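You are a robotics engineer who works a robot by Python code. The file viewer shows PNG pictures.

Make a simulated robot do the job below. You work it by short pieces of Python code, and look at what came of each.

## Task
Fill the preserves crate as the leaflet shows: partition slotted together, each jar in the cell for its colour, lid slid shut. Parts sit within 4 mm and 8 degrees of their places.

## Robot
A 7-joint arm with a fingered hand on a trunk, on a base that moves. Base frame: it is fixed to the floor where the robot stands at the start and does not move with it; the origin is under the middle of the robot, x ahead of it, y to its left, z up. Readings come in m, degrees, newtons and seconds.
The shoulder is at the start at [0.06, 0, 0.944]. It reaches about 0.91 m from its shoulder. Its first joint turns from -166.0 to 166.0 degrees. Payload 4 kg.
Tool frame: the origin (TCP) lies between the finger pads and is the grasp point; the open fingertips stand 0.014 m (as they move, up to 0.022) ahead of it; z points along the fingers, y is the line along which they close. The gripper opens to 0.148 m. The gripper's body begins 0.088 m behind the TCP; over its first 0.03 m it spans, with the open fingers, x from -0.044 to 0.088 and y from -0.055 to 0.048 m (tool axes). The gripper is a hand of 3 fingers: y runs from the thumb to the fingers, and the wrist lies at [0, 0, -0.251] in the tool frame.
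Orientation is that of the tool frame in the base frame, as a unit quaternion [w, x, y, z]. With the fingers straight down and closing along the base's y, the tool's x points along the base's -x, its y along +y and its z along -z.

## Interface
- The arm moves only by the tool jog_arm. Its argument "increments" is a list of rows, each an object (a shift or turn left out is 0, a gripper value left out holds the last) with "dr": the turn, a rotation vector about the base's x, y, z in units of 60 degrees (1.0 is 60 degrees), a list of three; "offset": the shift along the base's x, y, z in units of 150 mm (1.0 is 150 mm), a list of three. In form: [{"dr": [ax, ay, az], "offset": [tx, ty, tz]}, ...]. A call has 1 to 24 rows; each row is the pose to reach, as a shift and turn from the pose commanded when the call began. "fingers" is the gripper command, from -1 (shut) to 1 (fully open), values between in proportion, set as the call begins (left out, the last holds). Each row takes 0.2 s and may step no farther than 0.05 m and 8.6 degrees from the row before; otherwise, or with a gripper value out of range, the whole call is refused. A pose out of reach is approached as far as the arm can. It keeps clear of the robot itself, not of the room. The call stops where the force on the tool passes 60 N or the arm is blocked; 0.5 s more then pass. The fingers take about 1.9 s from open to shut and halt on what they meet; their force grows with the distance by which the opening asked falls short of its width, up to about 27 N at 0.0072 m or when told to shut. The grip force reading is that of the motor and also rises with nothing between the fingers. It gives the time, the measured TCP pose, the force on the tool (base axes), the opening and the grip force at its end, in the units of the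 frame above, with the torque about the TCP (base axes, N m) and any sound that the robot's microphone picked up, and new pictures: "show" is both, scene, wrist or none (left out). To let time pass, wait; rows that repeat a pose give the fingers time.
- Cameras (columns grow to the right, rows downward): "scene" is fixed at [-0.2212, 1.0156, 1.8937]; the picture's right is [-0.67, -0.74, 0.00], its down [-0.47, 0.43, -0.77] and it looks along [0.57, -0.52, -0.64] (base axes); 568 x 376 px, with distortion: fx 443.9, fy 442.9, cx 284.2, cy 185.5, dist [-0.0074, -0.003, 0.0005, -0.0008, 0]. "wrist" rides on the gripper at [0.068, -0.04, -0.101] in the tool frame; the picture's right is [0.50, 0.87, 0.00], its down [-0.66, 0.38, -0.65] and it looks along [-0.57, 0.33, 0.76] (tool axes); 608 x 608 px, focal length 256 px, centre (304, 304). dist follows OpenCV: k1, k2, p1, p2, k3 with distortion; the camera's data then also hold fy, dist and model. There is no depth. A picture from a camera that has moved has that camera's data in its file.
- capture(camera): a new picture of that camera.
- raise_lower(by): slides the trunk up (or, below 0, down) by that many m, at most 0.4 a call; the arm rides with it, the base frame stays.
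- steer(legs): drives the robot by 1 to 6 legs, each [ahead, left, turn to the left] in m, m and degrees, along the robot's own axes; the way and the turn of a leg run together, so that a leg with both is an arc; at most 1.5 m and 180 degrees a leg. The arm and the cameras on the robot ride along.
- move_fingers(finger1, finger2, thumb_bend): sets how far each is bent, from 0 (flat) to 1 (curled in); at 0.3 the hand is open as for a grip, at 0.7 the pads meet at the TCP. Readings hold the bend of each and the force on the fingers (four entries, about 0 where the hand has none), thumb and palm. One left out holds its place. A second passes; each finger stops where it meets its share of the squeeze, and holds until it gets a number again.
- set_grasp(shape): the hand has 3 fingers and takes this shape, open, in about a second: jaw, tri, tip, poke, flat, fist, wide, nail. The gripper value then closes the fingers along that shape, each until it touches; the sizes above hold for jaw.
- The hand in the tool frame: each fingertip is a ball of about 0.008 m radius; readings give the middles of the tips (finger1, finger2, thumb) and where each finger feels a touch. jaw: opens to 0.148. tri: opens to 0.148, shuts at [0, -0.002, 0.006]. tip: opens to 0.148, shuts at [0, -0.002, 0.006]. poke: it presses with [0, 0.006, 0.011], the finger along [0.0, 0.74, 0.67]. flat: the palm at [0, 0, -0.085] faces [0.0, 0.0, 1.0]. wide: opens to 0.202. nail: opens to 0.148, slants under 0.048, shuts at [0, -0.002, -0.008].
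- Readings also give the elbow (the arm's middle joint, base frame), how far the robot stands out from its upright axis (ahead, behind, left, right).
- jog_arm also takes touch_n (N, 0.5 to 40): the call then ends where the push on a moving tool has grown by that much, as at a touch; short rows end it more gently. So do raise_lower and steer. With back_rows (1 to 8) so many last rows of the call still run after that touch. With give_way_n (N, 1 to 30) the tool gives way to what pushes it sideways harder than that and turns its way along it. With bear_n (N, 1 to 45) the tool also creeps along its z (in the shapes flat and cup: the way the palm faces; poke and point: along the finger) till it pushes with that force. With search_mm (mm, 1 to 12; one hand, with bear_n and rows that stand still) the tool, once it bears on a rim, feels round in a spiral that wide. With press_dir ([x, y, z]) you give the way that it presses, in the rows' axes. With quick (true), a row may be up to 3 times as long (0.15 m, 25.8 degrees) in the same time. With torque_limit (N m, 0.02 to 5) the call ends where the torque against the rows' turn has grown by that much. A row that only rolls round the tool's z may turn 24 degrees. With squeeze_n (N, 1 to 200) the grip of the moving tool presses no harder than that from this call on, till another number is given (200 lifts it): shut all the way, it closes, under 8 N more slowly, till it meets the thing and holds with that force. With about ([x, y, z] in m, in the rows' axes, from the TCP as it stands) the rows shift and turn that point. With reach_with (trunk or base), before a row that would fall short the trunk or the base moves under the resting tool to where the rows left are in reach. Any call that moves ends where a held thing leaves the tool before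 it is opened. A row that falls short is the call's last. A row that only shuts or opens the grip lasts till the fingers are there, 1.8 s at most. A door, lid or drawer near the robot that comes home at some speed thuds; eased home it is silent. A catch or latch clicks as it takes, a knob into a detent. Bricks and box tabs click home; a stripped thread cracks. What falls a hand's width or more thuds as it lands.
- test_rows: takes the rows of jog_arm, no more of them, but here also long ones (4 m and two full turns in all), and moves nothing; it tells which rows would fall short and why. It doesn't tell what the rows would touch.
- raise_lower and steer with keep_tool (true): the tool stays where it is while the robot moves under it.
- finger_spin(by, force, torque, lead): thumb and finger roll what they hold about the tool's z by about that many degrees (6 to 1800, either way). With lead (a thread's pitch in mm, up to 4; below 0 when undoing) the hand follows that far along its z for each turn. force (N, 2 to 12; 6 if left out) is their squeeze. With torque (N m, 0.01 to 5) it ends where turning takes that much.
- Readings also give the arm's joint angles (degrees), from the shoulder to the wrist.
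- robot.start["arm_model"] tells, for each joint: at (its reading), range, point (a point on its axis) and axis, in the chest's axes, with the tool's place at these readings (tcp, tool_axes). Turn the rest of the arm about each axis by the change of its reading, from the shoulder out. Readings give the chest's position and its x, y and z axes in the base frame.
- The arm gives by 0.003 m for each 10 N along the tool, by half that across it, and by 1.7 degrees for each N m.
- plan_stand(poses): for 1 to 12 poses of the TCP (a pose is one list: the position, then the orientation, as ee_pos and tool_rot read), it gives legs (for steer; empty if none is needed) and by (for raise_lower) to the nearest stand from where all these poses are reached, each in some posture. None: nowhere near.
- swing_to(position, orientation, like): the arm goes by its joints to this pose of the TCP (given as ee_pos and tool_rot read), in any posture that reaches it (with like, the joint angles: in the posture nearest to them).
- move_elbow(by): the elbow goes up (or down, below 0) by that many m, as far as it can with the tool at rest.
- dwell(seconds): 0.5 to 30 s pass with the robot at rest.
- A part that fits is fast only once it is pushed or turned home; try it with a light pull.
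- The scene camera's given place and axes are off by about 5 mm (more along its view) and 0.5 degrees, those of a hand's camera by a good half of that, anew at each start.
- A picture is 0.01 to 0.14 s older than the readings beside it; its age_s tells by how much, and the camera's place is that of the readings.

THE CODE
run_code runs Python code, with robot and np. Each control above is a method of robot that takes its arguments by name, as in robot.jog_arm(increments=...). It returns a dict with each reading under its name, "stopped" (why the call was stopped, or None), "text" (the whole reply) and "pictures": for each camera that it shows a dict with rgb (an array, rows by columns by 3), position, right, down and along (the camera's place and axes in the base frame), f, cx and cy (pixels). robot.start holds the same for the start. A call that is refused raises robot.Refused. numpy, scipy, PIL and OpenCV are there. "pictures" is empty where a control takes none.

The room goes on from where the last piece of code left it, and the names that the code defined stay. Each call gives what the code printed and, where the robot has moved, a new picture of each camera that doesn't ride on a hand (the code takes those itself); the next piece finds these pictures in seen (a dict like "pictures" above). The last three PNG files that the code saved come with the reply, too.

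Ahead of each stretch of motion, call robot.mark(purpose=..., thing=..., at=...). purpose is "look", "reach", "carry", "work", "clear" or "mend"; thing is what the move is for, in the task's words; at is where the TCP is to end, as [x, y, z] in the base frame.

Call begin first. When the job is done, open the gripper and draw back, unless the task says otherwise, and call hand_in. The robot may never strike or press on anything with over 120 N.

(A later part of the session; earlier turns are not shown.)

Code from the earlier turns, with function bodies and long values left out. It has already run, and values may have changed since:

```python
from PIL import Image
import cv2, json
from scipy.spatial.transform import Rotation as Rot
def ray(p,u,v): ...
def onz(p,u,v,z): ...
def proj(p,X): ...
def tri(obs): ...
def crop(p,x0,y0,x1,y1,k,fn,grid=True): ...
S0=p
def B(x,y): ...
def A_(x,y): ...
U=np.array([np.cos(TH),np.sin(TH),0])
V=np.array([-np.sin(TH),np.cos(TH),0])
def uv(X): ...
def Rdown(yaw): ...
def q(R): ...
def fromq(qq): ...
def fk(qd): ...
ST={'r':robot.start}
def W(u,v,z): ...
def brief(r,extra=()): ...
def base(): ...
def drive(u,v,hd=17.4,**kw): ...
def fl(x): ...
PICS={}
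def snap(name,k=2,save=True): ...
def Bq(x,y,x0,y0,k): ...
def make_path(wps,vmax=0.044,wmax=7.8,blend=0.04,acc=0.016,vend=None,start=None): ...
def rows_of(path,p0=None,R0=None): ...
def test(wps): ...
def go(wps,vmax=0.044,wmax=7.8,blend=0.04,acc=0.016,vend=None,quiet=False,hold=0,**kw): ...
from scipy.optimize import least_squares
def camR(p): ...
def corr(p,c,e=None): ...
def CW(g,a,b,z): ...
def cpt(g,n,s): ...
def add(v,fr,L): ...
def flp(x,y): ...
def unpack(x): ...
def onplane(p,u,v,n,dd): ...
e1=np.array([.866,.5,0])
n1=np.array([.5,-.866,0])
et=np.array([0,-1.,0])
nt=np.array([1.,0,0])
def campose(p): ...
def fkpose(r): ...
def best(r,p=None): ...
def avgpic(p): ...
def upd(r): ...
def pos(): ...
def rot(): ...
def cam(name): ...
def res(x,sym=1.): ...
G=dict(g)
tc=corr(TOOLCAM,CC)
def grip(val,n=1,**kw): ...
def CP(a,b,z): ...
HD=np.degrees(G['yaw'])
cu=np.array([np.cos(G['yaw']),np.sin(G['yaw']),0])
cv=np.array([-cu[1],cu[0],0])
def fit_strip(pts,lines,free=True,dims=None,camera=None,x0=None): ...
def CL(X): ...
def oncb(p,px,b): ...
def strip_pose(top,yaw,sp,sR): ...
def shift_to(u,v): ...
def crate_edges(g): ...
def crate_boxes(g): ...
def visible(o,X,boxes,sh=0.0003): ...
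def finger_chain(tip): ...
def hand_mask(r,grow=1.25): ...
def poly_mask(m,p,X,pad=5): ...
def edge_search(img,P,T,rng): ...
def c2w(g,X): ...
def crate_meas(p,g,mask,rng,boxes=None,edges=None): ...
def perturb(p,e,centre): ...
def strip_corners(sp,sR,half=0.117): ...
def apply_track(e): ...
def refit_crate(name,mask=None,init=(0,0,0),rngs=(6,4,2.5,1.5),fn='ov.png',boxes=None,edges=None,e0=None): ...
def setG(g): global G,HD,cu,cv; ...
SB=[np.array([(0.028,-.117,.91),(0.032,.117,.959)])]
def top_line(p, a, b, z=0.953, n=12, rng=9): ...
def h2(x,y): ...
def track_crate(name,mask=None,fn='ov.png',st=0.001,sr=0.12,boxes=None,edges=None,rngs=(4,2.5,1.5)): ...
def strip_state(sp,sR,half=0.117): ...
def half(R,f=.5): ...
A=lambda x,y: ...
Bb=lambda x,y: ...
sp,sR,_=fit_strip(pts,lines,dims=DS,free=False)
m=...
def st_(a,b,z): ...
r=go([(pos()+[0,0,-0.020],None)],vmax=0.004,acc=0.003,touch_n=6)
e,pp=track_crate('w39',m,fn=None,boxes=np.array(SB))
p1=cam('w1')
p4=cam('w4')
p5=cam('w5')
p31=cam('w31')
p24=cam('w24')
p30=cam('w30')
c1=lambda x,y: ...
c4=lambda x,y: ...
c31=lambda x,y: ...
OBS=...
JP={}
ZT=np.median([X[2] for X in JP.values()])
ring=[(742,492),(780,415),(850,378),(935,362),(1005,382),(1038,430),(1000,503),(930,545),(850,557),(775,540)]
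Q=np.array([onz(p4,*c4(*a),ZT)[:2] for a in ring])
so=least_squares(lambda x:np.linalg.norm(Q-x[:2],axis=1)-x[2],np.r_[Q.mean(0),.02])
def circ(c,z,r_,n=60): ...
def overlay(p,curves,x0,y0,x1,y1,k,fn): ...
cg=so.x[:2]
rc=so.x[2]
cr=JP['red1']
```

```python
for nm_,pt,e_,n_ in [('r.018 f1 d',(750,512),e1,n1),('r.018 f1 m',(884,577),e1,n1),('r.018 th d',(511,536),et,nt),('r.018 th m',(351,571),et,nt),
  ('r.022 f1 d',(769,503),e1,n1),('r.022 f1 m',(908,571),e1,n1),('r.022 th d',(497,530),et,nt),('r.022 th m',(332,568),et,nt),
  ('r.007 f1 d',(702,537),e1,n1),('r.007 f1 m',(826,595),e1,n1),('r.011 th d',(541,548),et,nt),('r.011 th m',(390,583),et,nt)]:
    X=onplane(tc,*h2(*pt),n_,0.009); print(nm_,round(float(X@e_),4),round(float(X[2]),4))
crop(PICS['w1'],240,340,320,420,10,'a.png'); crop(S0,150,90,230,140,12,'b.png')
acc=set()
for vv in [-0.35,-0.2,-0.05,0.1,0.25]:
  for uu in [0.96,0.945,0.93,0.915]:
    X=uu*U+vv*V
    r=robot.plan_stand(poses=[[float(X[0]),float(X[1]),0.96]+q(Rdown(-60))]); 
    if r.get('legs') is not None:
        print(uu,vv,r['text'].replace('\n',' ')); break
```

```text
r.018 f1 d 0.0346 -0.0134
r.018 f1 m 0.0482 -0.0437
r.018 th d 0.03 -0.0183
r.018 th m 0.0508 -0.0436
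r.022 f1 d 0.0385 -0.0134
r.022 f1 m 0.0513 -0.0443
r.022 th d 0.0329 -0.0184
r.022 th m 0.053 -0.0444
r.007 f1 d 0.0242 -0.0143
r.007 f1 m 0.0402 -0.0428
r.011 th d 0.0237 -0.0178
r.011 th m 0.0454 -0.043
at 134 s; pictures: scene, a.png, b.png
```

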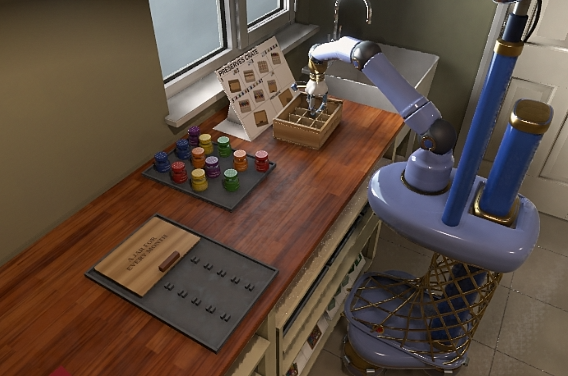

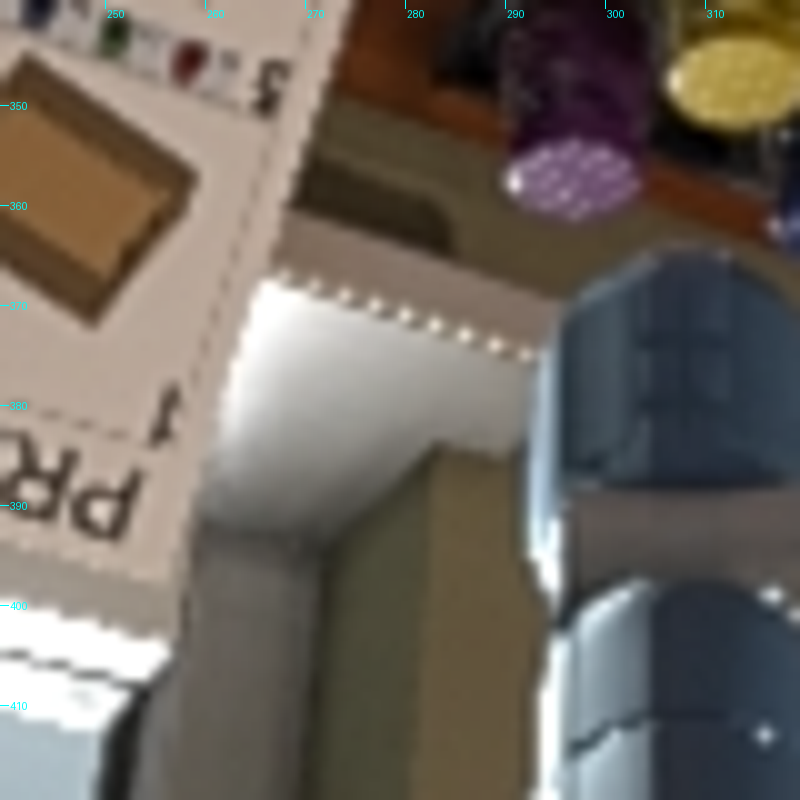

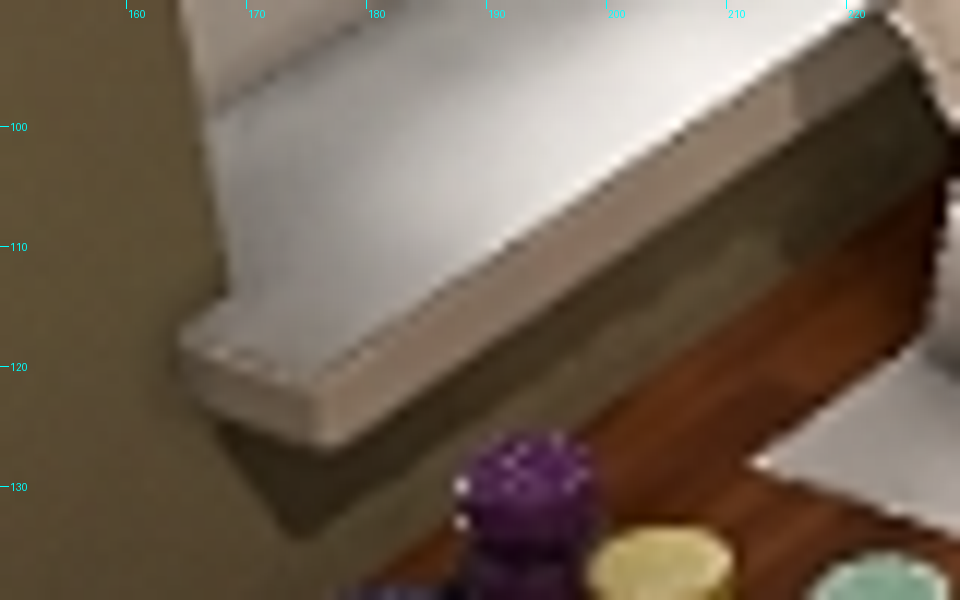

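```python
print('wall',uv(onz(p1,272,348.5,.904)),uv(onz(p1,303,359,.904)))
for z in (1.0,1.02,1.04,1.06,1.08):
    print(z,uv(onz(p1,267,367,z)),uv(onz(p1,293,375,z)),'scene',uv(onz(S0,175.6,121.7,z))-[0.016,0.002],uv(onz(S0,164.3,117.7,z))-[0.016,0.002])
EF=[np.array([.866,.5,0]),np.array([-.866,.5,0]),np.array([0,-1.,0])]
def chain(i,r):
    k=np.array([0,0,1.]); e=EF[i]
    if i<2:
        rd=np.interp(r,[.007,.018,.0222,.035,.082],[.0242,.0346,.0385,.048,.078]); zd=np.interp(r,[.007,.0222,.035,.082],[-.0143,-.0134,-.015,-.021]); rm=np.interp(r,[.007,.018,.0222,.035,.082],[.0402,.0482,.0513,.057,.0665]); zm=np.interp(r,[.007,.0222,.082],[-.0428,-.0443,-.052])
    else:
        rd=np.interp(r,[.011,.018,.0222,.082],[.0237,.030,.0329,.078]); zd=np.interp(r,[.011,.0222,.082],[-.0178,-.0184,-.021]); rm=np.interp(r,[.011,.018,.0222,.04,.082],[.0454,.0508,.053,.059,.0665]); zm=np.interp(r,[.011,.0222,.082],[-.043,-.0444,-.052])
    return np.array([e*r+k*.006,e*rd+k*zd,e*rm+k*zm,e*.0335+k*-.0975])
RAD=[.0065,.0095,.011,.013]
def hand_spheres(rs):
    C=[];Rr=[]
    for i,r_ in enumerate(rs):
        ch=chain(i,r_)
        for j,n in enumerate((7,7,7)):
            for f in np.linspace(0,1,n,endpoint=False): C.append(ch[j]*(1-f)+ch[j+1]*f); Rr.append(RAD[j]*(1-f)+RAD[j+1]*f)
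    C+=[[0,0,-.13],[.065,-.04,-.108]]; Rr+=[.052,.02]
    return np.array(C),np.array(Rr)
def box_d(C,lo,hi):
    d=np.maximum(np.maximum(lo-C,C-hi),0); ins=np.minimum(np.minimum(C-lo,hi-C).min(1),1); return np.where((d>0).any(1),np.linalg.norm(d,axis=1),-ins)
def cyl_d(C,c,r_,z0,z1):
    dr=np.linalg.norm(C[:,:2]-c[:2],axis=1)-r_; dz=np.maximum(z0-C[:,2],C[:,2]-z1); return np.where((dr>0)&(dz>0),np.hypot(dr,dz),np.maximum(dr,dz))
JH=0.0662
def jar_d(C,top): return np.minimum(cyl_d(C,top,.022,top[2]-.03,top[2]),cyl_d(C,top,.0255,top[2]-JH,top[2]-.028))
def cell(row,col): return np.array([0.0598*(1-row),0.0598*(1.5-col)])   # row 0 = back, col 0 = left
def crate_clear(C,Rr,filled):
    d=np.min([box_d(C,lo,hi) for lo,hi in crate_boxes(G)]+[jar_d(C,np.r_[cell(*k),G['Zf']+JH]) for k in filled]+[C[:,2]-.9575],axis=0)-Rr
    return d.min()
# a grasp: tool pose relative to the cap-top centre, with the lean toward local -x; phi = roll about tool z
def grasp3(theta,phi,high=0.0045):
    R=Rot.from_euler('y',-theta,degrees=True)*Rdown(phi)
    rs=[]; zs=[]
    for e in EF:
        w=R.apply(e); rs.append(0.0276/np.hypot(*w[:2])); zs.append(rs[-1]*w[2])
    span=max(zs)-min(zs); hi=max(min(0.0065-span/2,0.0055),0.003) if high is None else high
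    ctr=np.array([0,0,-hi-max(zs)])
    return ctr-R.apply([0,0,.006]),R,rs
def min_drop(gr,psi,cl,filled,opening=(.003,.003,.003),marg=0.001,off=(0,0)):
    t,R,rs=gr; Z=Rot.from_euler('z',psi,degrees=True)
    C1,R1_=hand_spheres(rs); C2,R2_=hand_spheres(np.array(rs)+opening); C=Z.apply(t+R.apply(np.r_[C1,C2])); Rr=np.r_[R1_,R2_]
    last=0.04
    for h in np.arange(0.034,-0.0001,-0.001):
        if crate_clear(C+np.r_[cell(*cl)+off,G['Zf']+JH+h],Rr,filled)<marg: return last
        last=h
    return last
for nm_,cl,filled in [('back-left',(0,0),[(0,1),(0,2)]),('back 2nd',(0,1),[(0,2)]),('mid-left',(1,0),[(0,c) for c in range(4)]+[(1,1)]),('mid 3rd',(1,2),[(0,c) for c in range(4)]+[(1,1)]),('front-left',(2,0),[(r_,c) for r_ in (0,1) for c in range(4)]),('front 2nd',(2,1),[(r_,c) for r_ in (0,1) for c in range(4)]+[(2,0)])]:
    for th in (0,10,18):
        bst=[]
        for phi in ([-90] if th==0 else [-90,90]):
            gr=grasp3(th,phi,None); ds=[(min_drop(gr,psi,cl,filled),psi) for psi in range(-180,180,15)]
            ds.sort(key=lambda a:(round(a[0],4),abs(a[1]))); bst.append((phi,[(round(a*1000),b) for a,b in ds[:4]]))
        print(nm_,th,bst)
```

```text
wall [ 1.1974 -0.1153] [1.1958 0.0134]
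1.0 [ 1.1802 -0.1313] [ 1.1785 -0.0351] scene [ 1.1721 -0.0242] [ 1.2297 -0.025 ]
1.02 [ 1.1531 -0.141 ] [ 1.1514 -0.0487] scene [ 1.1475 -0.0005] [ 1.2039 -0.0013]
1.04 [ 1.1259 -0.1508] [ 1.1243 -0.0624] scene [1.123  0.0231] [1.1781 0.0224]
1.06 [ 1.0988 -0.1606] [ 1.0972 -0.076 ] scene [1.0985 0.0468] [1.1523 0.0461]
1.08 [ 1.0716 -0.1703] [ 1.0702 -0.0896] scene [1.074  0.0705] [1.1265 0.0698]
back-left 0 [(-90, [(27, -15), (27, 105), (27, -135), (31, 0)])]
back-left 10 [(-90, [(25, -15), (25, 105), (28, 0), (28, 15)]), (90, [(24, 45), (28, 30), (28, 60), (32, -75)])]
back-left 18 [(-90, [(25, -15), (25, 105), (28, 0), (28, 15)]), (90, [(24, 45), (27, 30), (27, 60), (40, 0)])]
back 2nd 0 [(-90, [(15, 0), (15, -120), (15, 120), (27, -15)])]
back 2nd 10 [(-90, [(4, 0), (17, -120), (17, 120), (24, -15)]), (90, [(19, -60), (19, 60), (24, -45), (24, 45)])]
back 2nd 18 [(-90, [(2, 0), (23, -15), (23, 15), (25, -105)]), (90, [(24, -45), (24, 45), (25, -60), (25, 60)])]
mid-left 0 [(-90, [(15, -30), (15, 90), (15, -150), (27, -15)])]
mid-left 10 [(-90, [(14, 90), (18, -30), (18, -150), (24, 75)]), (90, [(19, 30), (19, 150), (24, 45), (24, -90)])]
mid-left 18 [(-90, [(21, 90), (24, 75), (24, 105), (25, -15)]), (90, [(24, 45), (24, 135), (25, 30), (25, 150)])]
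mid 3rd 0 [(-90, [(0, 0), (0, -15), (0, -30), (0, 90)])]
mid 3rd 10 [(-90, [(0, 0), (0, -15), (0, -30), (0, 90)]), (90, [(0, 15), (0, 30), (0, 45), (0, 60)])]
mid 3rd 18 [(-90, [(2, 0), (2, -15), (2, -30), (2, -45)]), (90, [(1, 15), (1, 30), (1, 45), (1, 60)])]
front-left 0 [(-90, [(17, -30), (17, 90), (17, -150), (27, -15)])]
front-left 10 [(-90, [(14, 90), (18, -150), (22, -30), (24, 75)]), (90, [(19, 150), (22, 30), (24, 45), (24, -90)])]
front-left 18 [(-90, [(14, 90), (24, 75), (24, 105), (25, -165)]), (90, [(24, 135), (25, 150), (27, 120), (28, 30)])]
front 2nd 0 [(-90, [(8, -180), (9, -60), (9, 60), (14, -45)])]
front 2nd 10 [(-90, [(6, -60), (6, 60), (11, -75), (11, 75)]), (90, [(10, 0), (12, -135), (12, 135), (14, 150)])]
front 2nd 18 [(-90, [(11, 75), (13, -60), (13, 60), (14, 90)]), (90, [(14, 150), (15, 165), (15, -180), (18, 0)])]
at 134 s; pictures: none, as the robot has not moved
```

```python
TR=0.0276
def grasp(theta,phi,rf=None,hi=None,zt=0.006):
    """tool pose relative to the cap top; wrist leans toward local -x. phi=-90: thumb low, +90: thumb high, 180: jaws across the lean"""
    R=Rot.from_euler('y',-theta,degrees=True)*Rdown(phi); M=R.as_matrix()
    tipsf=lambda rs: np.array([M@(EF[i]*rs[i]+[0,0,.006 if i<2 else zt]) for i in range(3)])
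    if rf is None:
        f=lambda x: np.linalg.norm(tipsf([x[2]]*3)[:,:2]-x[:2],axis=1)-TR; x=least_squares(f,[0,0,TR]).x; rs=[x[2]]*3
    else:
        c0=M@np.array([0,-.018,.006]); f=lambda x: np.linalg.norm(tipsf([rf,rf,x[2]])[:,:2]-x[:2],axis=1)-TR; x=least_squares(f,[c0[0],c0[1],.045]).x; rs=[rf,rf,x[2]]
    T_=tipsf(rs); span=np.ptp(T_[:,2]); h=max(min(0.0065-span/2,0.0055),0.003) if hi is None else hi
    return np.array([-x[0],-x[1],-h-T_[:,2].max()]),R,rs
def best_drop(gr,cl,filled,psis,modes):
    out=[]
    for psi in psis:
        for mn,op in modes.items():
            off=-0.001*np.array([np.sign(cell(*cl)[0])*(cl[0]!=1),np.sign(cell(*cl)[1])*(cl[1] in (0,3))])
            out.append((round(min_drop(gr,psi,cl,filled,op,0.0005,off)*1000),psi,mn))
    out.sort(key=lambda a:(a[0],abs(a[1]))); return out[:4]
MODES={'all':(.0025,.0025,.0025),'th':(0,0,.004),'fi':(.006,.006,0)}
back=[(0,c) for c in range(4)]; mid=[(1,c) for c in range(4)]
for nm_,cl,filled in [('back-left',(0,0),[]),('back 2nd',(0,1),[(0,0),(0,2)]),('mid-left',(1,0),back),('mid 3rd',(1,2),back+[(1,0),(1,1),(1,3)]),('front-left',(2,0),back+mid),('front 2nd',(2,1),back+mid+[(2,0),(2,2)])]:
    print(nm_)
    for lab,args in [('S0',(0,-90)),('S8',(8,-90)),('S16',(16,-90)),('P0',(0,90,.014)),('P10',(10,90,.014)),('Q10',(10,-90,.014)),('T25',(25,180,.011)),('T43',(43,180,.009))]:
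        print('  ',lab,best_drop(grasp(*args),cl,filled,range(-180,180,15),MODES))
```

```text
back-left
   S0 [(19, -135, 'fi'), (22, -15, 'th'), (22, 105, 'th'), (23, -135, 'all')]
   S8 [(20, -15, 'th'), (20, 105, 'th'), (22, 105, 'all'), (23, -15, 'all')]
   S16 [(20, -15, 'th'), (20, 105, 'th'), (22, 105, 'all'), (23, -15, 'all')]
   P0 [(15, 45, 'fi'), (22, 45, 'all'), (26, 45, 'th'), (28, 30, 'fi')]
   P10 [(1, 45, 'fi'), (15, 45, 'all'), (22, 45, 'th'), (26, 30, 'fi')]
   Q10 [(25, -135, 'fi'), (26, 0, 'th'), (26, 90, 'th'), (27, 0, 'all')]
   T25 [(23, -45, 'fi'), (26, -45, 'all'), (26, 45, 'all'), (26, 45, 'fi')]
   T43 [(25, 45, 'all'), (25, 45, 'fi'), (27, -45, 'fi'), (27, 60, 'all')]
back 2nd
   S0 [(10, 0, 'th'), (10, -120, 'th'), (10, 120, 'th'), (11, 0, 'all')]
   S8 [(0, 0, 'th'), (1, 0, 'all'), (5, 0, 'fi'), (11, -120, 'all')]
   S16 [(0, 0, 'all'), (0, 0, 'th'), (0, 0, 'fi'), (13, -15, 'th')]
   P0 [(2, -75, 'th'), (2, 75, 'th'), (4, -75, 'all'), (4, 75, 'all')]
   P10 [(11, -75, 'th'), (11, 75, 'th'), (13, -60, 'th'), (13, 60, 'th')]
   Q10 [(7, -105, 'fi'), (7, 105, 'fi'), (8, -120, 'all'), (8, -120, 'fi')]
   T25 [(0, 0, 'fi'), (0, -30, 'all'), (0, -30, 'th'), (0, -45, 'all')]
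   T43 [(0, -45, 'all'), (1, 0, 'fi'), (1, -45, 'fi'), (3, -30, 'fi')]
mid-left
   S0 [(10, -30, 'th'), (10, 90, 'th'), (10, -150, 'th'), (11, -30, 'all')]
   S8 [(0, 90, 'th'), (2, 90, 'all'), (5, 90, 'fi'), (12, -30, 'all')]
   S16 [(0, 90, 'all'), (0, 90, 'th'), (0, 90, 'fi'), (14, 75, 'th')]
   P0 [(0, 30, 'all'), (0, 30, 'th'), (0, 30, 'fi'), (2, 15, 'th')]
   P10 [(0, 30, 'all'), (0, 30, 'th'), (0, 30, 'fi'), (1, 45, 'fi')]
   Q10 [(0, -15, 'th'), (4, -15, 'all'), (6, -150, 'fi'), (7, -15, 'fi')]
   T25 [(0, 45, 'all'), (0, 45, 'fi'), (0, 60, 'all'), (0, 60, 'th')]
   T43 [(0, 45, 'all'), (0, 60, 'all'), (0, 60, 'th'), (0, 75, 'th')]
mid 3rd
   S0 [(0, 0, 'all'), (0, 0, 'th'), (0, 0, 'fi'), (0, -105, 'fi')]
   S8 [(0, 0, 'all'), (0, 0, 'th'), (0, 0, 'fi'), (0, -45, 'th')]
   S16 [(0, 0, 'all'), (0, 0, 'th'), (0, 0, 'fi'), (0, -15, 'th')]
   P0 [(0, 0, 'fi'), (0, -15, 'all'), (0, -15, 'fi'), (0, 15, 'all')]
   P10 [(0, 0, 'all'), (0, 0, 'fi'), (0, -15, 'all'), (0, -15, 'th')]
   Q10 [(0, 0, 'all'), (0, 0, 'th'), (0, 0, 'fi'), (0, -15, 'all')]
   T25 [(0, 0, 'fi'), (0, -30, 'all'), (0, -30, 'th'), (0, -45, 'all')]
   T43 [(0, -45, 'th'), (0, -60, 'all'), (0, -60, 'th'), (0, -75, 'all')]
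front-left
   S0 [(15, -30, 'fi'), (15, 90, 'th'), (15, -150, 'th'), (16, -30, 'all')]
   S8 [(13, 90, 'th'), (13, -150, 'th'), (14, 90, 'all'), (14, -150, 'all')]
   S16 [(13, 90, 'th'), (14, 75, 'th'), (14, 90, 'all'), (14, 90, 'fi')]
   P0 [(15, 0, 'th'), (15, 135, 'fi'), (15, 150, 'fi'), (16, 0, 'all')]
   P10 [(14, 150, 'th'), (14, 165, 'all'), (14, 165, 'th'), (15, 135, 'all')]
   Q10 [(14, -150, 'all'), (14, -150, 'th'), (14, -150, 'fi'), (14, -165, 'all')]
   T25 [(9, 45, 'fi'), (12, 45, 'all'), (16, 60, 'fi'), (18, 60, 'all')]
   T43 [(13, 45, 'fi'), (15, 45, 'all'), (17, 60, 'fi'), (19, 60, 'all')]
front 2nd
   S0 [(3, -180, 'fi'), (6, -60, 'th'), (6, 60, 'th'), (8, -180, 'all')]
   S8 [(4, -60, 'th'), (4, 60, 'th'), (6, -60, 'all'), (6, 60, 'all')]
   S16 [(7, -60, 'all'), (7, 60, 'all'), (9, -60, 'th'), (9, -60, 'fi')]
   P0 [(2, -105, 'th'), (2, 105, 'th'), (4, -105, 'all'), (4, 105, 'all')]
   P10 [(10, -90, 'th'), (10, 90, 'th'), (11, -105, 'th'), (11, 105, 'th')]
   Q10 [(1, -60, 'th'), (1, 60, 'th'), (4, -60, 'all'), (4, 60, 'all')]
   T25 [(4, 165, 'all'), (5, 165, 'fi'), (6, -180, 'all'), (6, -180, 'fi')]
   T43 [(14, 165, 'th'), (14, -180, 'th'), (15, 165, 'all'), (16, -180, 'all')]
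at 134 s; pictures: none, as the robot has not moved
```

```python
def drop2(gr,psi,cl,filled,op,tilt,marg=0.0005,off=0.0012):
    t,R,rs=gr; Z=Rot.from_euler('z',psi,degrees=True)
    dirn=-np.array([np.sign(cell(*cl)[0])*(cl[0]!=1),np.sign(cell(*cl)[1])*(cl[1] in (0,3)),0.])
    Tl=Rot.from_rotvec(np.cross([0,0,1.],dirn)*np.radians(tilt))
    C1,R1_=hand_spheres(rs); C2,R2_=hand_spheres(np.array(rs)+op); C=Tl.apply(Z.apply(t+R.apply(np.r_[C1,C2]))+[0,0,JH-0.033]); Rr=np.r_[R1_,R2_]
    last=0.04
    for h in np.arange(0.034,-0.0001,-0.001):
        if crate_clear(C+np.r_[cell(*cl)+off*dirn[:2],G['Zf']+0.033+h],Rr,filled)<marg: return last
        last=h
    return last
def search(lab,args,cl,filled,tilts=(0,2.5,4),psis=range(-180,180,15)):
    gr=grasp(*args)
    for tl in tilts:
        o=sorted([(round(drop2(gr,ps,cl,filled,op,tl)*1000),ps,mn) for ps in psis for mn,op in MODES.items()],key=lambda a:(a[0],abs(a[1])))
        print('  ',lab,'tilt',tl,o[:5])
print('back-right')
for lab,args in [('S8',(8,-90)),('S16',(16,-90)),('S10hi',(10,90))]: search(lab,args,(0,3),[])
print('front-right')
for lab,args in [('S8',(8,-90)),('T40',(40,180,.009))]: search(lab,args,(2,3),back+mid,tilts=(0,3))
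print('front 2nd'); search('T26',(26,180,.011),(2,1),back+mid,tilts=(0,),psis=range(-60,61,15))
```

```text
back-right
   S8 tilt 0 [(20, 15, 'th'), (20, -105, 'th'), (22, 15, 'all'), (22, -105, 'all'), (24, 135, 'fi')]
   S8 tilt 2.5 [(16, 15, 'th'), (16, -105, 'th'), (18, 15, 'all'), (18, -105, 'all'), (19, 135, 'fi')]
   S8 tilt 4 [(13, 15, 'th'), (13, -105, 'th'), (15, 15, 'all'), (15, -105, 'all'), (16, 135, 'fi')]
   S16 tilt 0 [(20, 15, 'th'), (20, -105, 'th'), (22, 15, 'all'), (22, -105, 'all'), (25, 15, 'fi')]
   S16 tilt 2.5 [(16, 15, 'th'), (16, -105, 'th'), (18, 15, 'all'), (18, -105, 'all'), (20, 30, 'th')]
   S16 tilt 4 [(13, 15, 'th'), (13, -105, 'th'), (15, -105, 'all'), (16, 15, 'all'), (18, 15, 'fi')]
   S10hi tilt 0 [(12, -45, 'fi'), (17, -45, 'all'), (22, -45, 'th'), (25, -30, 'fi'), (25, -60, 'fi')]
   S10hi tilt 2.5 [(0, -45, 'fi'), (7, -45, 'all'), (12, -45, 'th'), (21, -30, 'fi'), (22, -60, 'fi')]
   S10hi tilt 4 [(0, -45, 'all'), (0, -45, 'fi'), (4, -45, 'th'), (17, -30, 'fi'), (17, -60, 'fi')]
front-right
   S8 tilt 0 [(12, 150, 'th'), (13, -90, 'th'), (14, -90, 'all'), (14, 150, 'all'), (15, -90, 'fi')]
   S8 tilt 3 [(8, -90, 'th'), (8, 150, 'th'), (11, -75, 'th'), (11, -90, 'all'), (11, 150, 'all')]
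   T40 tilt 0 [(11, -135, 'fi'), (12, -135, 'all'), (14, -120, 'all'), (14, -120, 'th'), (14, -120, 'fi')]
   T40 tilt 3 [(6, -135, 'th'), (10, -135, 'all'), (10, -135, 'fi'), (12, -120, 'all'), (12, -120, 'th')]
front 2nd
   T26 tilt 0 [(2, 30, 'fi'), (3, 30, 'all'), (4, 30, 'th'), (9, 45, 'fi'), (10, 15, 'th')]
at 134 s; pictures: none, as the robot has not moved
```

```python
def gpose(gr,top,lean_hd,tiltvec=None):
    """lean_hd: base-frame heading that the hand points along (wrist on the opposite side)"""
    t,R,rs=gr; Z=Rot.from_euler('z',lean_hd,degrees=True); t=Z.apply(t); R=Z*R
    if tiltvec is not None:
        Tl=Rot.from_rotvec(tiltvec); piv=np.array([0,0,-(JH-0.033)]); t=piv+Tl.apply(t-piv); R=Tl*R
    return np.array(top)+t,R
def cellw(cl,h=0,off=0.0012):
    dirn=-np.array([np.sign(cell(*cl)[0])*(cl[0]!=1),np.sign(cell(*cl)[1])*(cl[1] in (0,3))])
    a,b=cell(*cl)+off*dirn; return CP(a,b,G['Zf']+JH+h)
def ctilt(cl,deg):
    dirn=-np.array([np.sign(cell(*cl)[0])*(cl[0]!=1),np.sign(cell(*cl)[1])*(cl[1] in (0,3))])
    return np.cross([0,0,1.],dirn[0]*cu+dirn[1]*cv)*np.radians(deg)
def vtest(wps,stand):
    D=shift_to(*stand); out=test([(np.array(a)-D,b) for a,b in wps]); return out.split('fingertips')[0].strip()
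for k in JP: JP[k]=onz(p1,*OBS[k][0][1:],ZT)*0+np.r_[JP[k][:2],ZT]
JP['yellow1']=tri(OBS['yellow1'])[0]; JP['yellow1']=(onz(p1,*OBS['yellow1'][0][1:],ZT)); print(uv(JP['yellow1']))
gH=grasp(10,90,None); print(gH[0],gH[2],gH[1].apply([0,-1,0]))
up=np.array([0,0,1.])
for stand in [(0.22,-0.05),(0.22,-0.14)]:
    print(stand)
    # minus branch: yellow2 -> back right
    pk=gpose(gH,JP['yellow2'],HD-10); pl=gpose(gH,cellw((0,3)),HD-45,ctilt((0,3),2.5))
    print(' minus',vtest([(pos()+.1*up+(shift_to(*stand)),rot()),(W(.75,-.2,1.08),Rdown(-70)),(W(.8,-.1,1.08),Rdown(20)),(pk[0]+.04*up,pk[1]),pk,(pk[0]+.09*up-.02*U,pk[1]),(pl[0]+.088*up,pl[1]),pl],stand))
    pk=gpose(gH,JP['green1'],HD+22); pl=gpose(gH,cellw((0,0)),HD+45,ctilt((0,0),2.5))
    print(' plus',vtest([(pos()+.1*up+(shift_to(*stand)),rot()),(pk[0]+.04*up,pk[1]),pk,(pk[0]+.09*up-.02*U,pk[1]),(pl[0]+.088*up,pl[1]),pl],stand))
```

```text
[ 1.0444 -0.0337]
[-0.0008  0.     -0.0019] [np.float64(0.027810033627733856), np.float64(0.027810033627733856), np.float64(0.027810033627733856)] [ 0.9848 -0.      0.1736]
(0.22, -0.05)
 minus would fall short: row 4, 5, 6, 7 (row 4: joint 7 at its end (1 is at the shoulder); short by 0.01 m and 9.0 degrees; another posture of the arm reaches the last pose; with reach_with the robot looks for a place from which the rows are in reach)
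 plus every row is in reach
(0.22, -0.14)
 minus would fall short: row 4, 5, 6, 7 (row 4: joint 7 at its end (1 is at the shoulder); short by 0.026 m and 25.0 degrees; another posture of the arm reaches the last pose; with reach_with the robot looks for a place from which the rows are in reach)
 plus would fall short: row 2 (row 2: the arm is stretched; short by 0.011 m and 2.0 degrees; another posture of the arm reaches the last pose; with reach_with the robot looks for a place from which the rows are in reach)
at 134 s; pictures: scene
```

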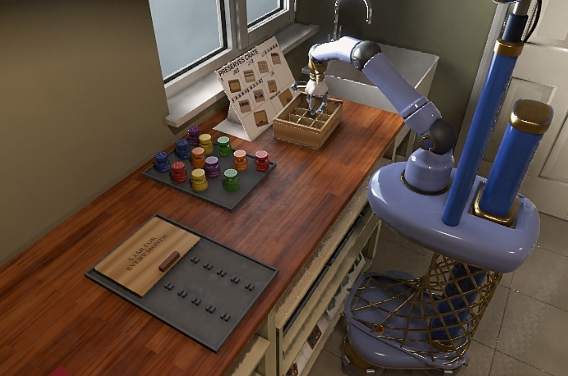

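```python
def rows_of(path,p0=None,R0=None):
    p0=pos() if p0 is None else p0; R0=rot() if R0 is None else R0
    out=[]; prev=np.zeros(3)
    for P,R in path:
        rv=(R*R0.inv()).as_rotvec(); n=np.linalg.norm(rv)
        if n>1e-6:
            alt=rv*(1-2*np.pi/n)
            if np.linalg.norm(alt-prev)<np.linalg.norm(rv-prev): rv=alt
        prev=rv; out.append({'offset':[float(a) for a in (P-p0)/0.15],'dr':[float(a) for a in np.degrees(rv)/60]})
    return out
for stand in [(0.22,-0.05),(0.22,-0.10),(0.22,-0.14)]:
    pk=gpose(gH,JP['yellow2'],HD-10); pl=gpose(gH,cellw((0,3)),HD-45,ctilt((0,3),2.5))
    print(stand,' minus',vtest([(pos()+.1*up+(shift_to(*stand)),rot()),(W(.75,-.2,1.08),Rdown(-70)),(W(.8,-.1,1.08),Rdown(20)),(W(.8,0,1.08),Rdown(70)),(pk[0]+.04*up,pk[1]),pk,(pk[0]+.09*up-.02*U,pk[1]),(pl[0]+.088*up,pl[1]),pl],stand))
```

```text
(0.22, -0.05)  minus every row is in reach
(0.22, -0.1)  minus would fall short: row 5 (row 5: the arm is stretched; short by 0.004 m and 0.0 degrees; another posture of the arm reaches the last pose; with reach_with the robot looks for a place from which the rows are in reach)
(0.22, -0.14)  minus would fall short: row 5, 6, 7 (row 5: the arm is stretched; short by 0.029 m and 5.0 degrees; another posture of the arm reaches the last pose; with reach_with the robot looks for a place from which the rows are in reach)
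at 134 s; pictures: scene
```

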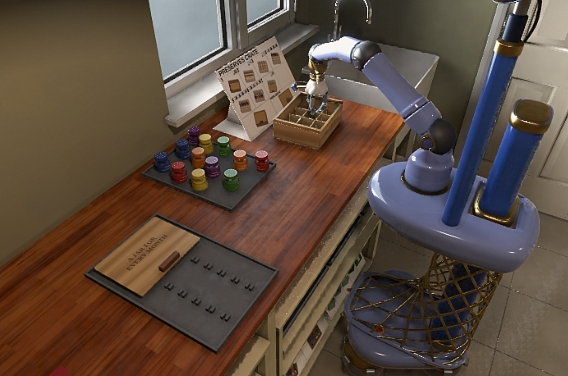

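```python
def fv(r_): return float(-0.6+(r_-0.0222)/0.0374)
ONTRAY=set(JP)
def tray_clear(pose,rs,skip):
    C,Rr=hand_spheres(rs); C=pose[0]+pose[1].apply(C)
    return {k:round(float((jar_d(C,JP[k])-Rr).min()),4) for k in ONTRAY if k!=skip and (jar_d(C,JP[k])-Rr).min()<0.015}
pk=gpose(gH,JP['green1'],HD+22); print(tray_clear(pk,[.036]*3,'green1'))
robot.mark(purpose='clear',thing='third short partition strip',at=fl(pos()+[0,0,0.1]))
r=upd(robot.move_fingers(thumb_bend=0.62)); print(r['finger forces'],r['force'])
P=pos()
r=go([(P-0.0015*cv+[0,0,0.004],None),(P-0.002*cv+[0,0,0.06],None),(P+0.02*cv+[0,0,0.095],None)],vmax=0.035,acc=0.007,blend=0.02,vend=0.015)
SB.append(np.array([(-0.087,-.062,.91),(0.087,-.058,.958)]))
robot.mark(purpose='reach',thing='green jar',at=fl(pk[0]))
r=drive(0.219,-0.05,hd=17.0)
snap('w40')
g=refit_crate('w40',fn=None,boxes=np.array(SB),rngs=(4,2.5,1.5))
print(test([(pk[0]+0.045*up,pk[1]),pk]))
```

```text
{'yellow1': 0.0088}
[0.8, 2.0, 0.0, 0.0, 0.0, 0.0] [1.9, 0.2, 2.3]
t 137.3 stop None pos [0.8788, -0.1683, 1.0438] uv [ 0.7883 -0.4234] q [-0.013, 0.981, 0.192, -0.003] F [-0.1, 0.3, -0.1] T [0.0, 0.05, 0.01] gap 0.0135 grip 0.1 j [10.8, 47.3, -25.1, 62.1, 20.0, 75.3, 50.8]
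  err mm [ 0.1232  0.3746 -1.6797]
base [0.2211, 0.0215, 16.8] [ 0.2172 -0.0484] [0.2217, 0.0188, 1.1449] None
w40 crate moved a,b mm [1.849  0.9345] yaw 0.17 dz -0.0 n 266 {0: -0.1, 1: 0.2, 5: 0.0, 6: -0.1, 10: -0.6, 11: 0.6, 12: 0.3, 13: -0.5, 14: -0.1}
would fall short: row 1 (row 1: the arm is stretched; short by 0.01 m and 2.0 degrees; another posture of the arm reaches the last pose; with reach_with the robot looks for a place from which the rows are in reach)
fingertips at the last pose, as now bent (base frame): [[0.947, 0.232, 0.967], [0.938, 0.243, 0.966], [0.963, 0.255, 0.972]]
at 139 s; pictures: scene, w40.png
```

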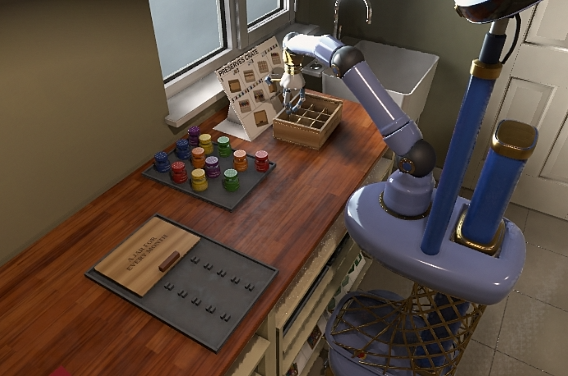

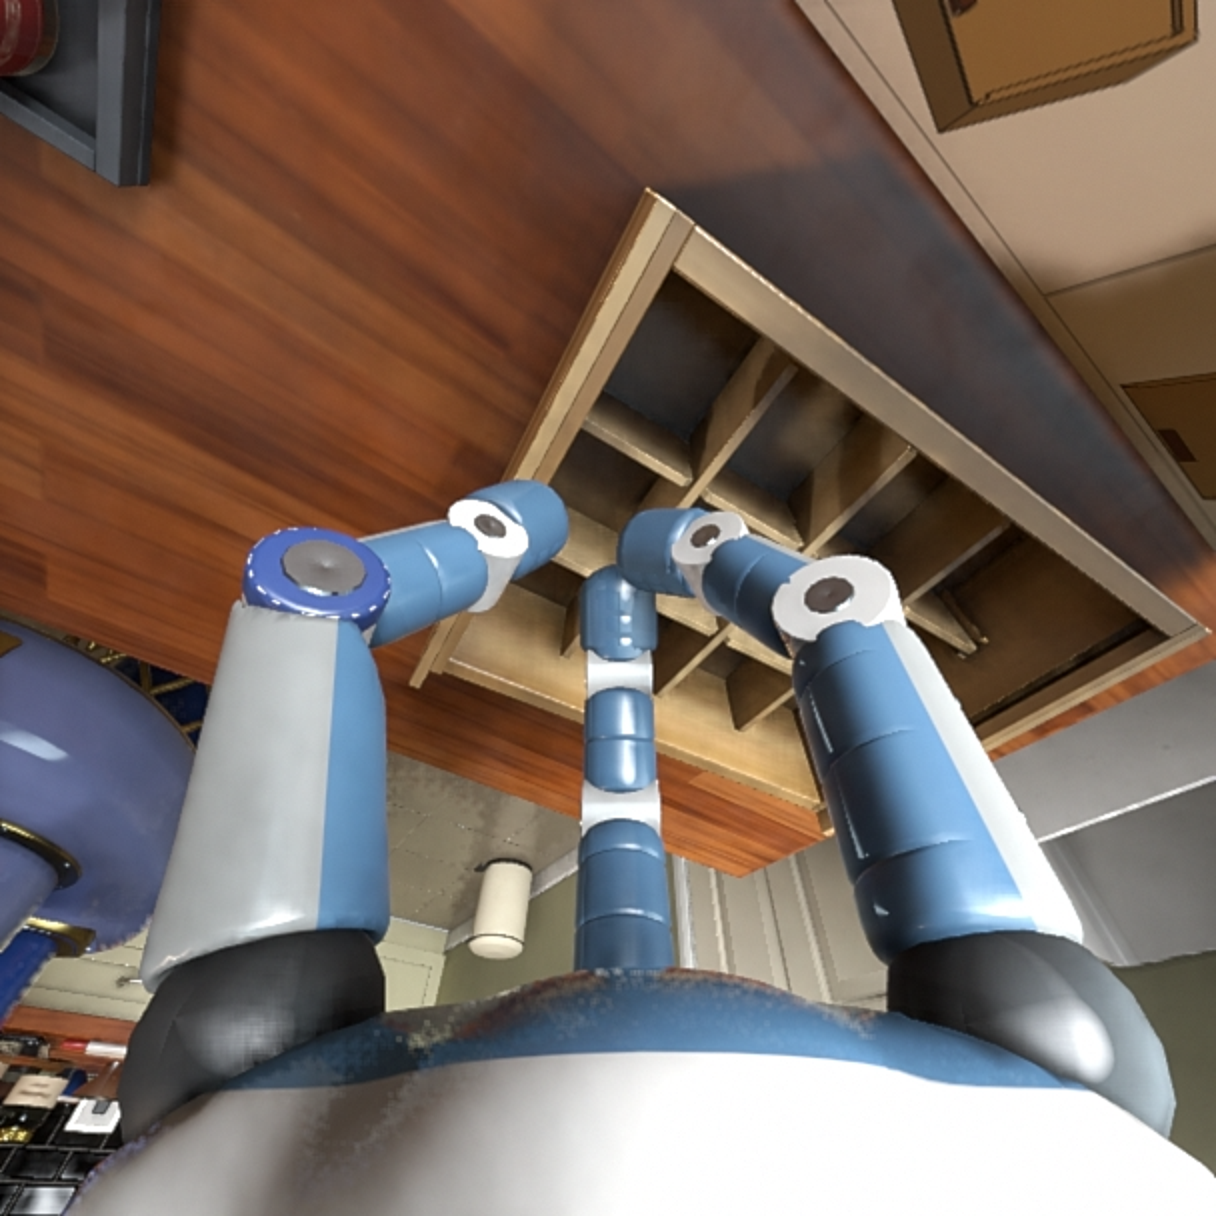

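```python
setG({k:(G[k]+g[k])/2 for k in G})
pk=gpose(gH,JP['green2'],60); print(tray_clear(pk,[.036]*3,'green2'))
robot.mark(purpose='reach',thing='green jar',at=fl(pk[0]))
wps=[(W(0.80,-0.08,1.06),Rot.from_euler('z',-30,degrees=True)*pk[1]),(pk[0]+0.075*up-0.015*V,pk[1]),(pk[0]+0.035*up,pk[1])]
print(test(wps+[pk]))
r=go(wps,blend=0.08,fingers=fv(0.037),hold=1); print(r['fingertips'],r['bend'])
snap('j1')
```

```text
{}
every row is in reach
fingertips at the last pose, as now bent (base frame): [[0.769, 0.335, 0.967], [0.757, 0.343, 0.966], [0.777, 0.362, 0.972]]
t 143.2 stop None pos [0.7649, 0.3403, 1.0079] uv [0.8317 0.096 ] q [-0.085, 0.962, -0.259, 0.023] F [0.0, -0.1, -0.5] T [-0.01, 0.01, 0.01] gap 0.0598 grip 0.0 j [-31.9, 41.5, -29.6, 81.8, 30.3, 55.4, 131.0]
  err mm [-0.6395 -1.1499 -0.7498]
[[0.0316, 0.0195, 0.0057], [-0.032, 0.0191, 0.0059], [0.0007, -0.0378, 0.0056]] [0.54, 0.54, 0.54]
at 143 s; pictures: scene, j1.png
```

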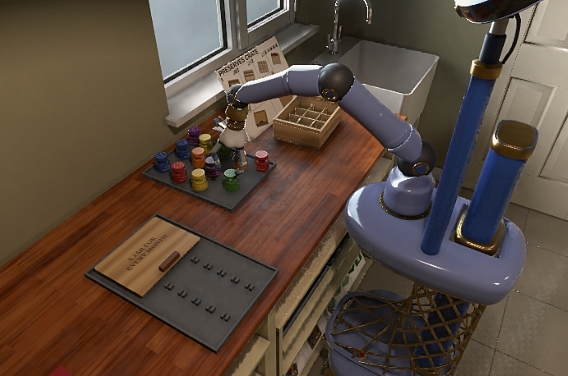

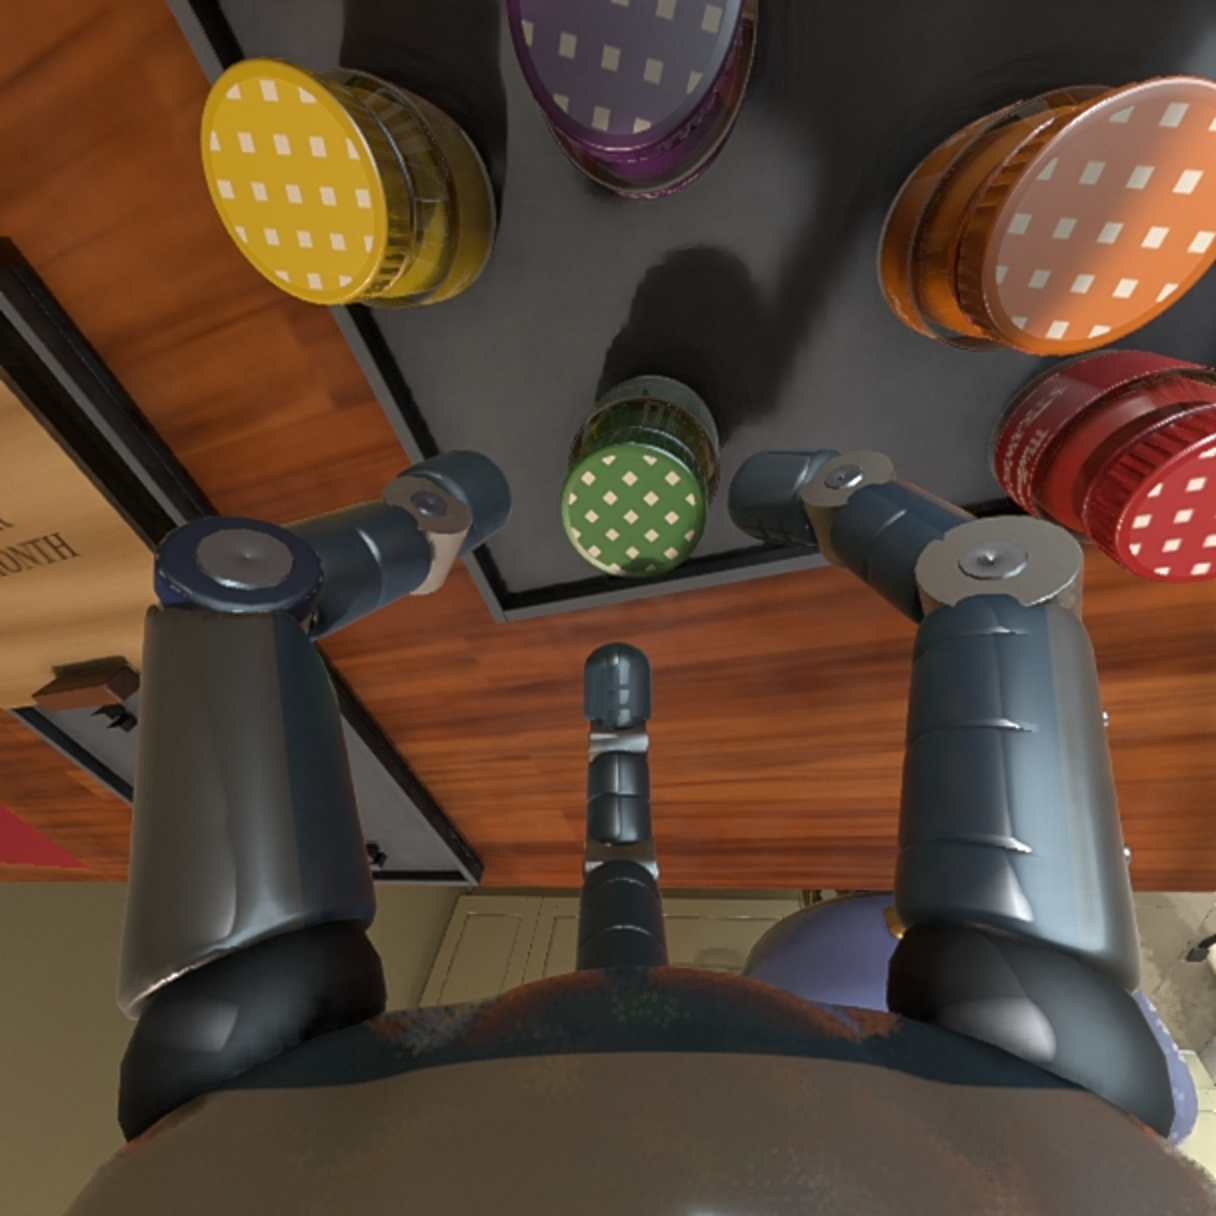

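```python
RC=0.022; RB=0.0255
def jar_curves(c,ax,o,parts=('top','cap','body')):
    """points + tangents of the jar's visible outlines; ax points up"""
    ax=ax/np.linalg.norm(ax); d=o-c; dp=d-(d@ax)*ax; D=np.linalg.norm(dp); e1_=dp/D; e2_=np.cross(ax,e1_)
    X=[];T=[];ID=[]
    def arc(r_,h,t0,t1,n,k):
        for t in np.linspace(t0,t1,n): X.append(c-h*ax+r_*(np.cos(t)*e1_+np.sin(t)*e2_)); T.append(-np.sin(t)*e1_+np.cos(t)*e2_); ID.append(k)
    def side(r_,h0,h1,n,k):
        if D<=r_*1.05: return
        t=np.arccos(r_/D)
        for s in (1,-1):
            for h in np.linspace(h0,h1,n): X.append(c-h*ax+r_*(np.cos(t)*e1_+s*np.sin(t)*e2_)); T.append(ax); ID.append(k)
    if 'top' in parts: arc(RC,0.0003,0,2*np.pi*47/48,48,0)
    if 'cap' in parts and D>RC*1.05: side(RC,.002,.011,3,1); t=np.arccos(RC/D); arc(RC,.013,-t,t,14,2)
    if 'body' in parts and D>RB*1.05: side(RB,.034,.060,7,3); t=np.arccos(RB/D); arc(RB-.0005,JH-.002,-t,t,18,4)
    return np.array(X),np.array(T),np.array(ID)
def fit_jar(p,c0,ax0=np.array([0,0,1.]),mask=None,free='xy',parts=('top',),rngs=(7,4,2.5,2),fn='a.png',sig=(0.004,0.002,4.),quiet=False):
    img=p['rgb'].astype(float); o=np.array(p['position']); mask=np.zeros((608,608),np.uint8) if mask is None else mask
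    b1=np.cross(ax0,[1,0.01,0.02]); b1/=np.linalg.norm(b1); b2=np.cross(ax0,b1)
    def st(x): 
        x=np.r_[x,np.zeros(5-len(x))]; ax=ax0+x[3]*b1+x[4]*b2; return c0+x[0]*b1+x[1]*b2+x[2]*ax0,ax/np.linalg.norm(ax)
    n={'xy':2,'xyz':3,'all':5}[free]; x=np.zeros(n); sg=np.array([sig[0],sig[0],sig[1],np.radians(sig[2]),np.radians(sig[2])])[:n]
    for rng in rngs:
        X,T,ID=jar_curves(*st(x),o,parts); P=proj(p,X); Tt=proj(p,X+T*1e-4)-P; Tt/=np.linalg.norm(Tt,axis=1)[:,None]
        ok=(P>4).all(1)&(P<603).all(1); Pi=np.clip(P,0,607).astype(int); ok&=mask[Pi[:,1],Pi[:,0]]==0
        Q,N,s_=edge_search(img,P[ok],Tt[ok],rng); w=np.minimum(s_/30,1)*(s_>5)
        def f(x):
            r_=((proj(p,jar_curves(*st(x),o,parts)[0][ok])-Q)*N).sum(1)*w; c=.7 if rng<4 else 1.5
            return np.r_[np.sign(r_)*c*np.sqrt(np.log1p((r_/c)**2)),x/sg]
        x=least_squares(f,x,x_scale=1e-3).x
    c,ax=st(x); rr=((proj(p,jar_curves(c,ax,o,parts)[0][ok])-Q)*N).sum(1)
    if not quiet: print('jar fit shift mm',((c-c0)*1000).round(1),'tilt change',np.degrees(np.arccos(min(ax@ax0,1))).round(1),'n',ok.sum(),'mad',{int(k):round(float(np.median(np.abs(rr[ID[ok]==k]))),2) for k in set(ID[ok])})
    if fn:
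        X=jar_curves(c,ax,o)[0]; P=proj(p,X); lo=np.clip(P.min(0)-18,0,607).astype(int); hi=np.clip(P.max(0)+18,1,608).astype(int)
        overlay(p,[X],lo[0],lo[1],hi[0],hi[1],int(max(3,min(8,900//max(hi-lo)))),fn)
    return c,ax
p=cam('j1'); mk=hand_mask(ST['r'],1.0)
c,_=fit_jar(p,JP['green2'],mask=mk); JP['green2']=c
for k,fn in (('yellow2','b.png'),('orange2','c.png'),('purple2',None),('red1',None)):
    c_,_=fit_jar(p,JP[k],mask=mk,fn=fn,free='xyz' if k=='yellow2' else 'xy'); print(k,uv(c_),c_[2])
```

```text
jar fit shift mm [-0.9 -1.7  0. ] tilt change 0.0 n 48 mad {0: 0.44}
jar fit shift mm [-0.3  0.3  0.1] tilt change 0.0 n 48 mad {0: 0.13}
yellow2 [0.9288 0.1515] 0.9763166292052863
jar fit shift mm [-1.  -2.7  0. ] tilt change 0.0 n 35 mad {0: 0.49}
orange2 [ 0.8696 -0.0135] 0.9761964078709994
jar fit shift mm [1.6 1.  0. ] tilt change 0.0 n 23 mad {0: 0.31}
purple2 [0.9334 0.0705] 0.9761964078709994
jar fit shift mm [-0.6 -3.2  0. ] tilt change 0.0 n 21 mad {0: 0.15}
red1 [ 0.8003 -0.0496] 0.9761964078709994
at 143 s; pictures: a.png, b.png, c.png
```

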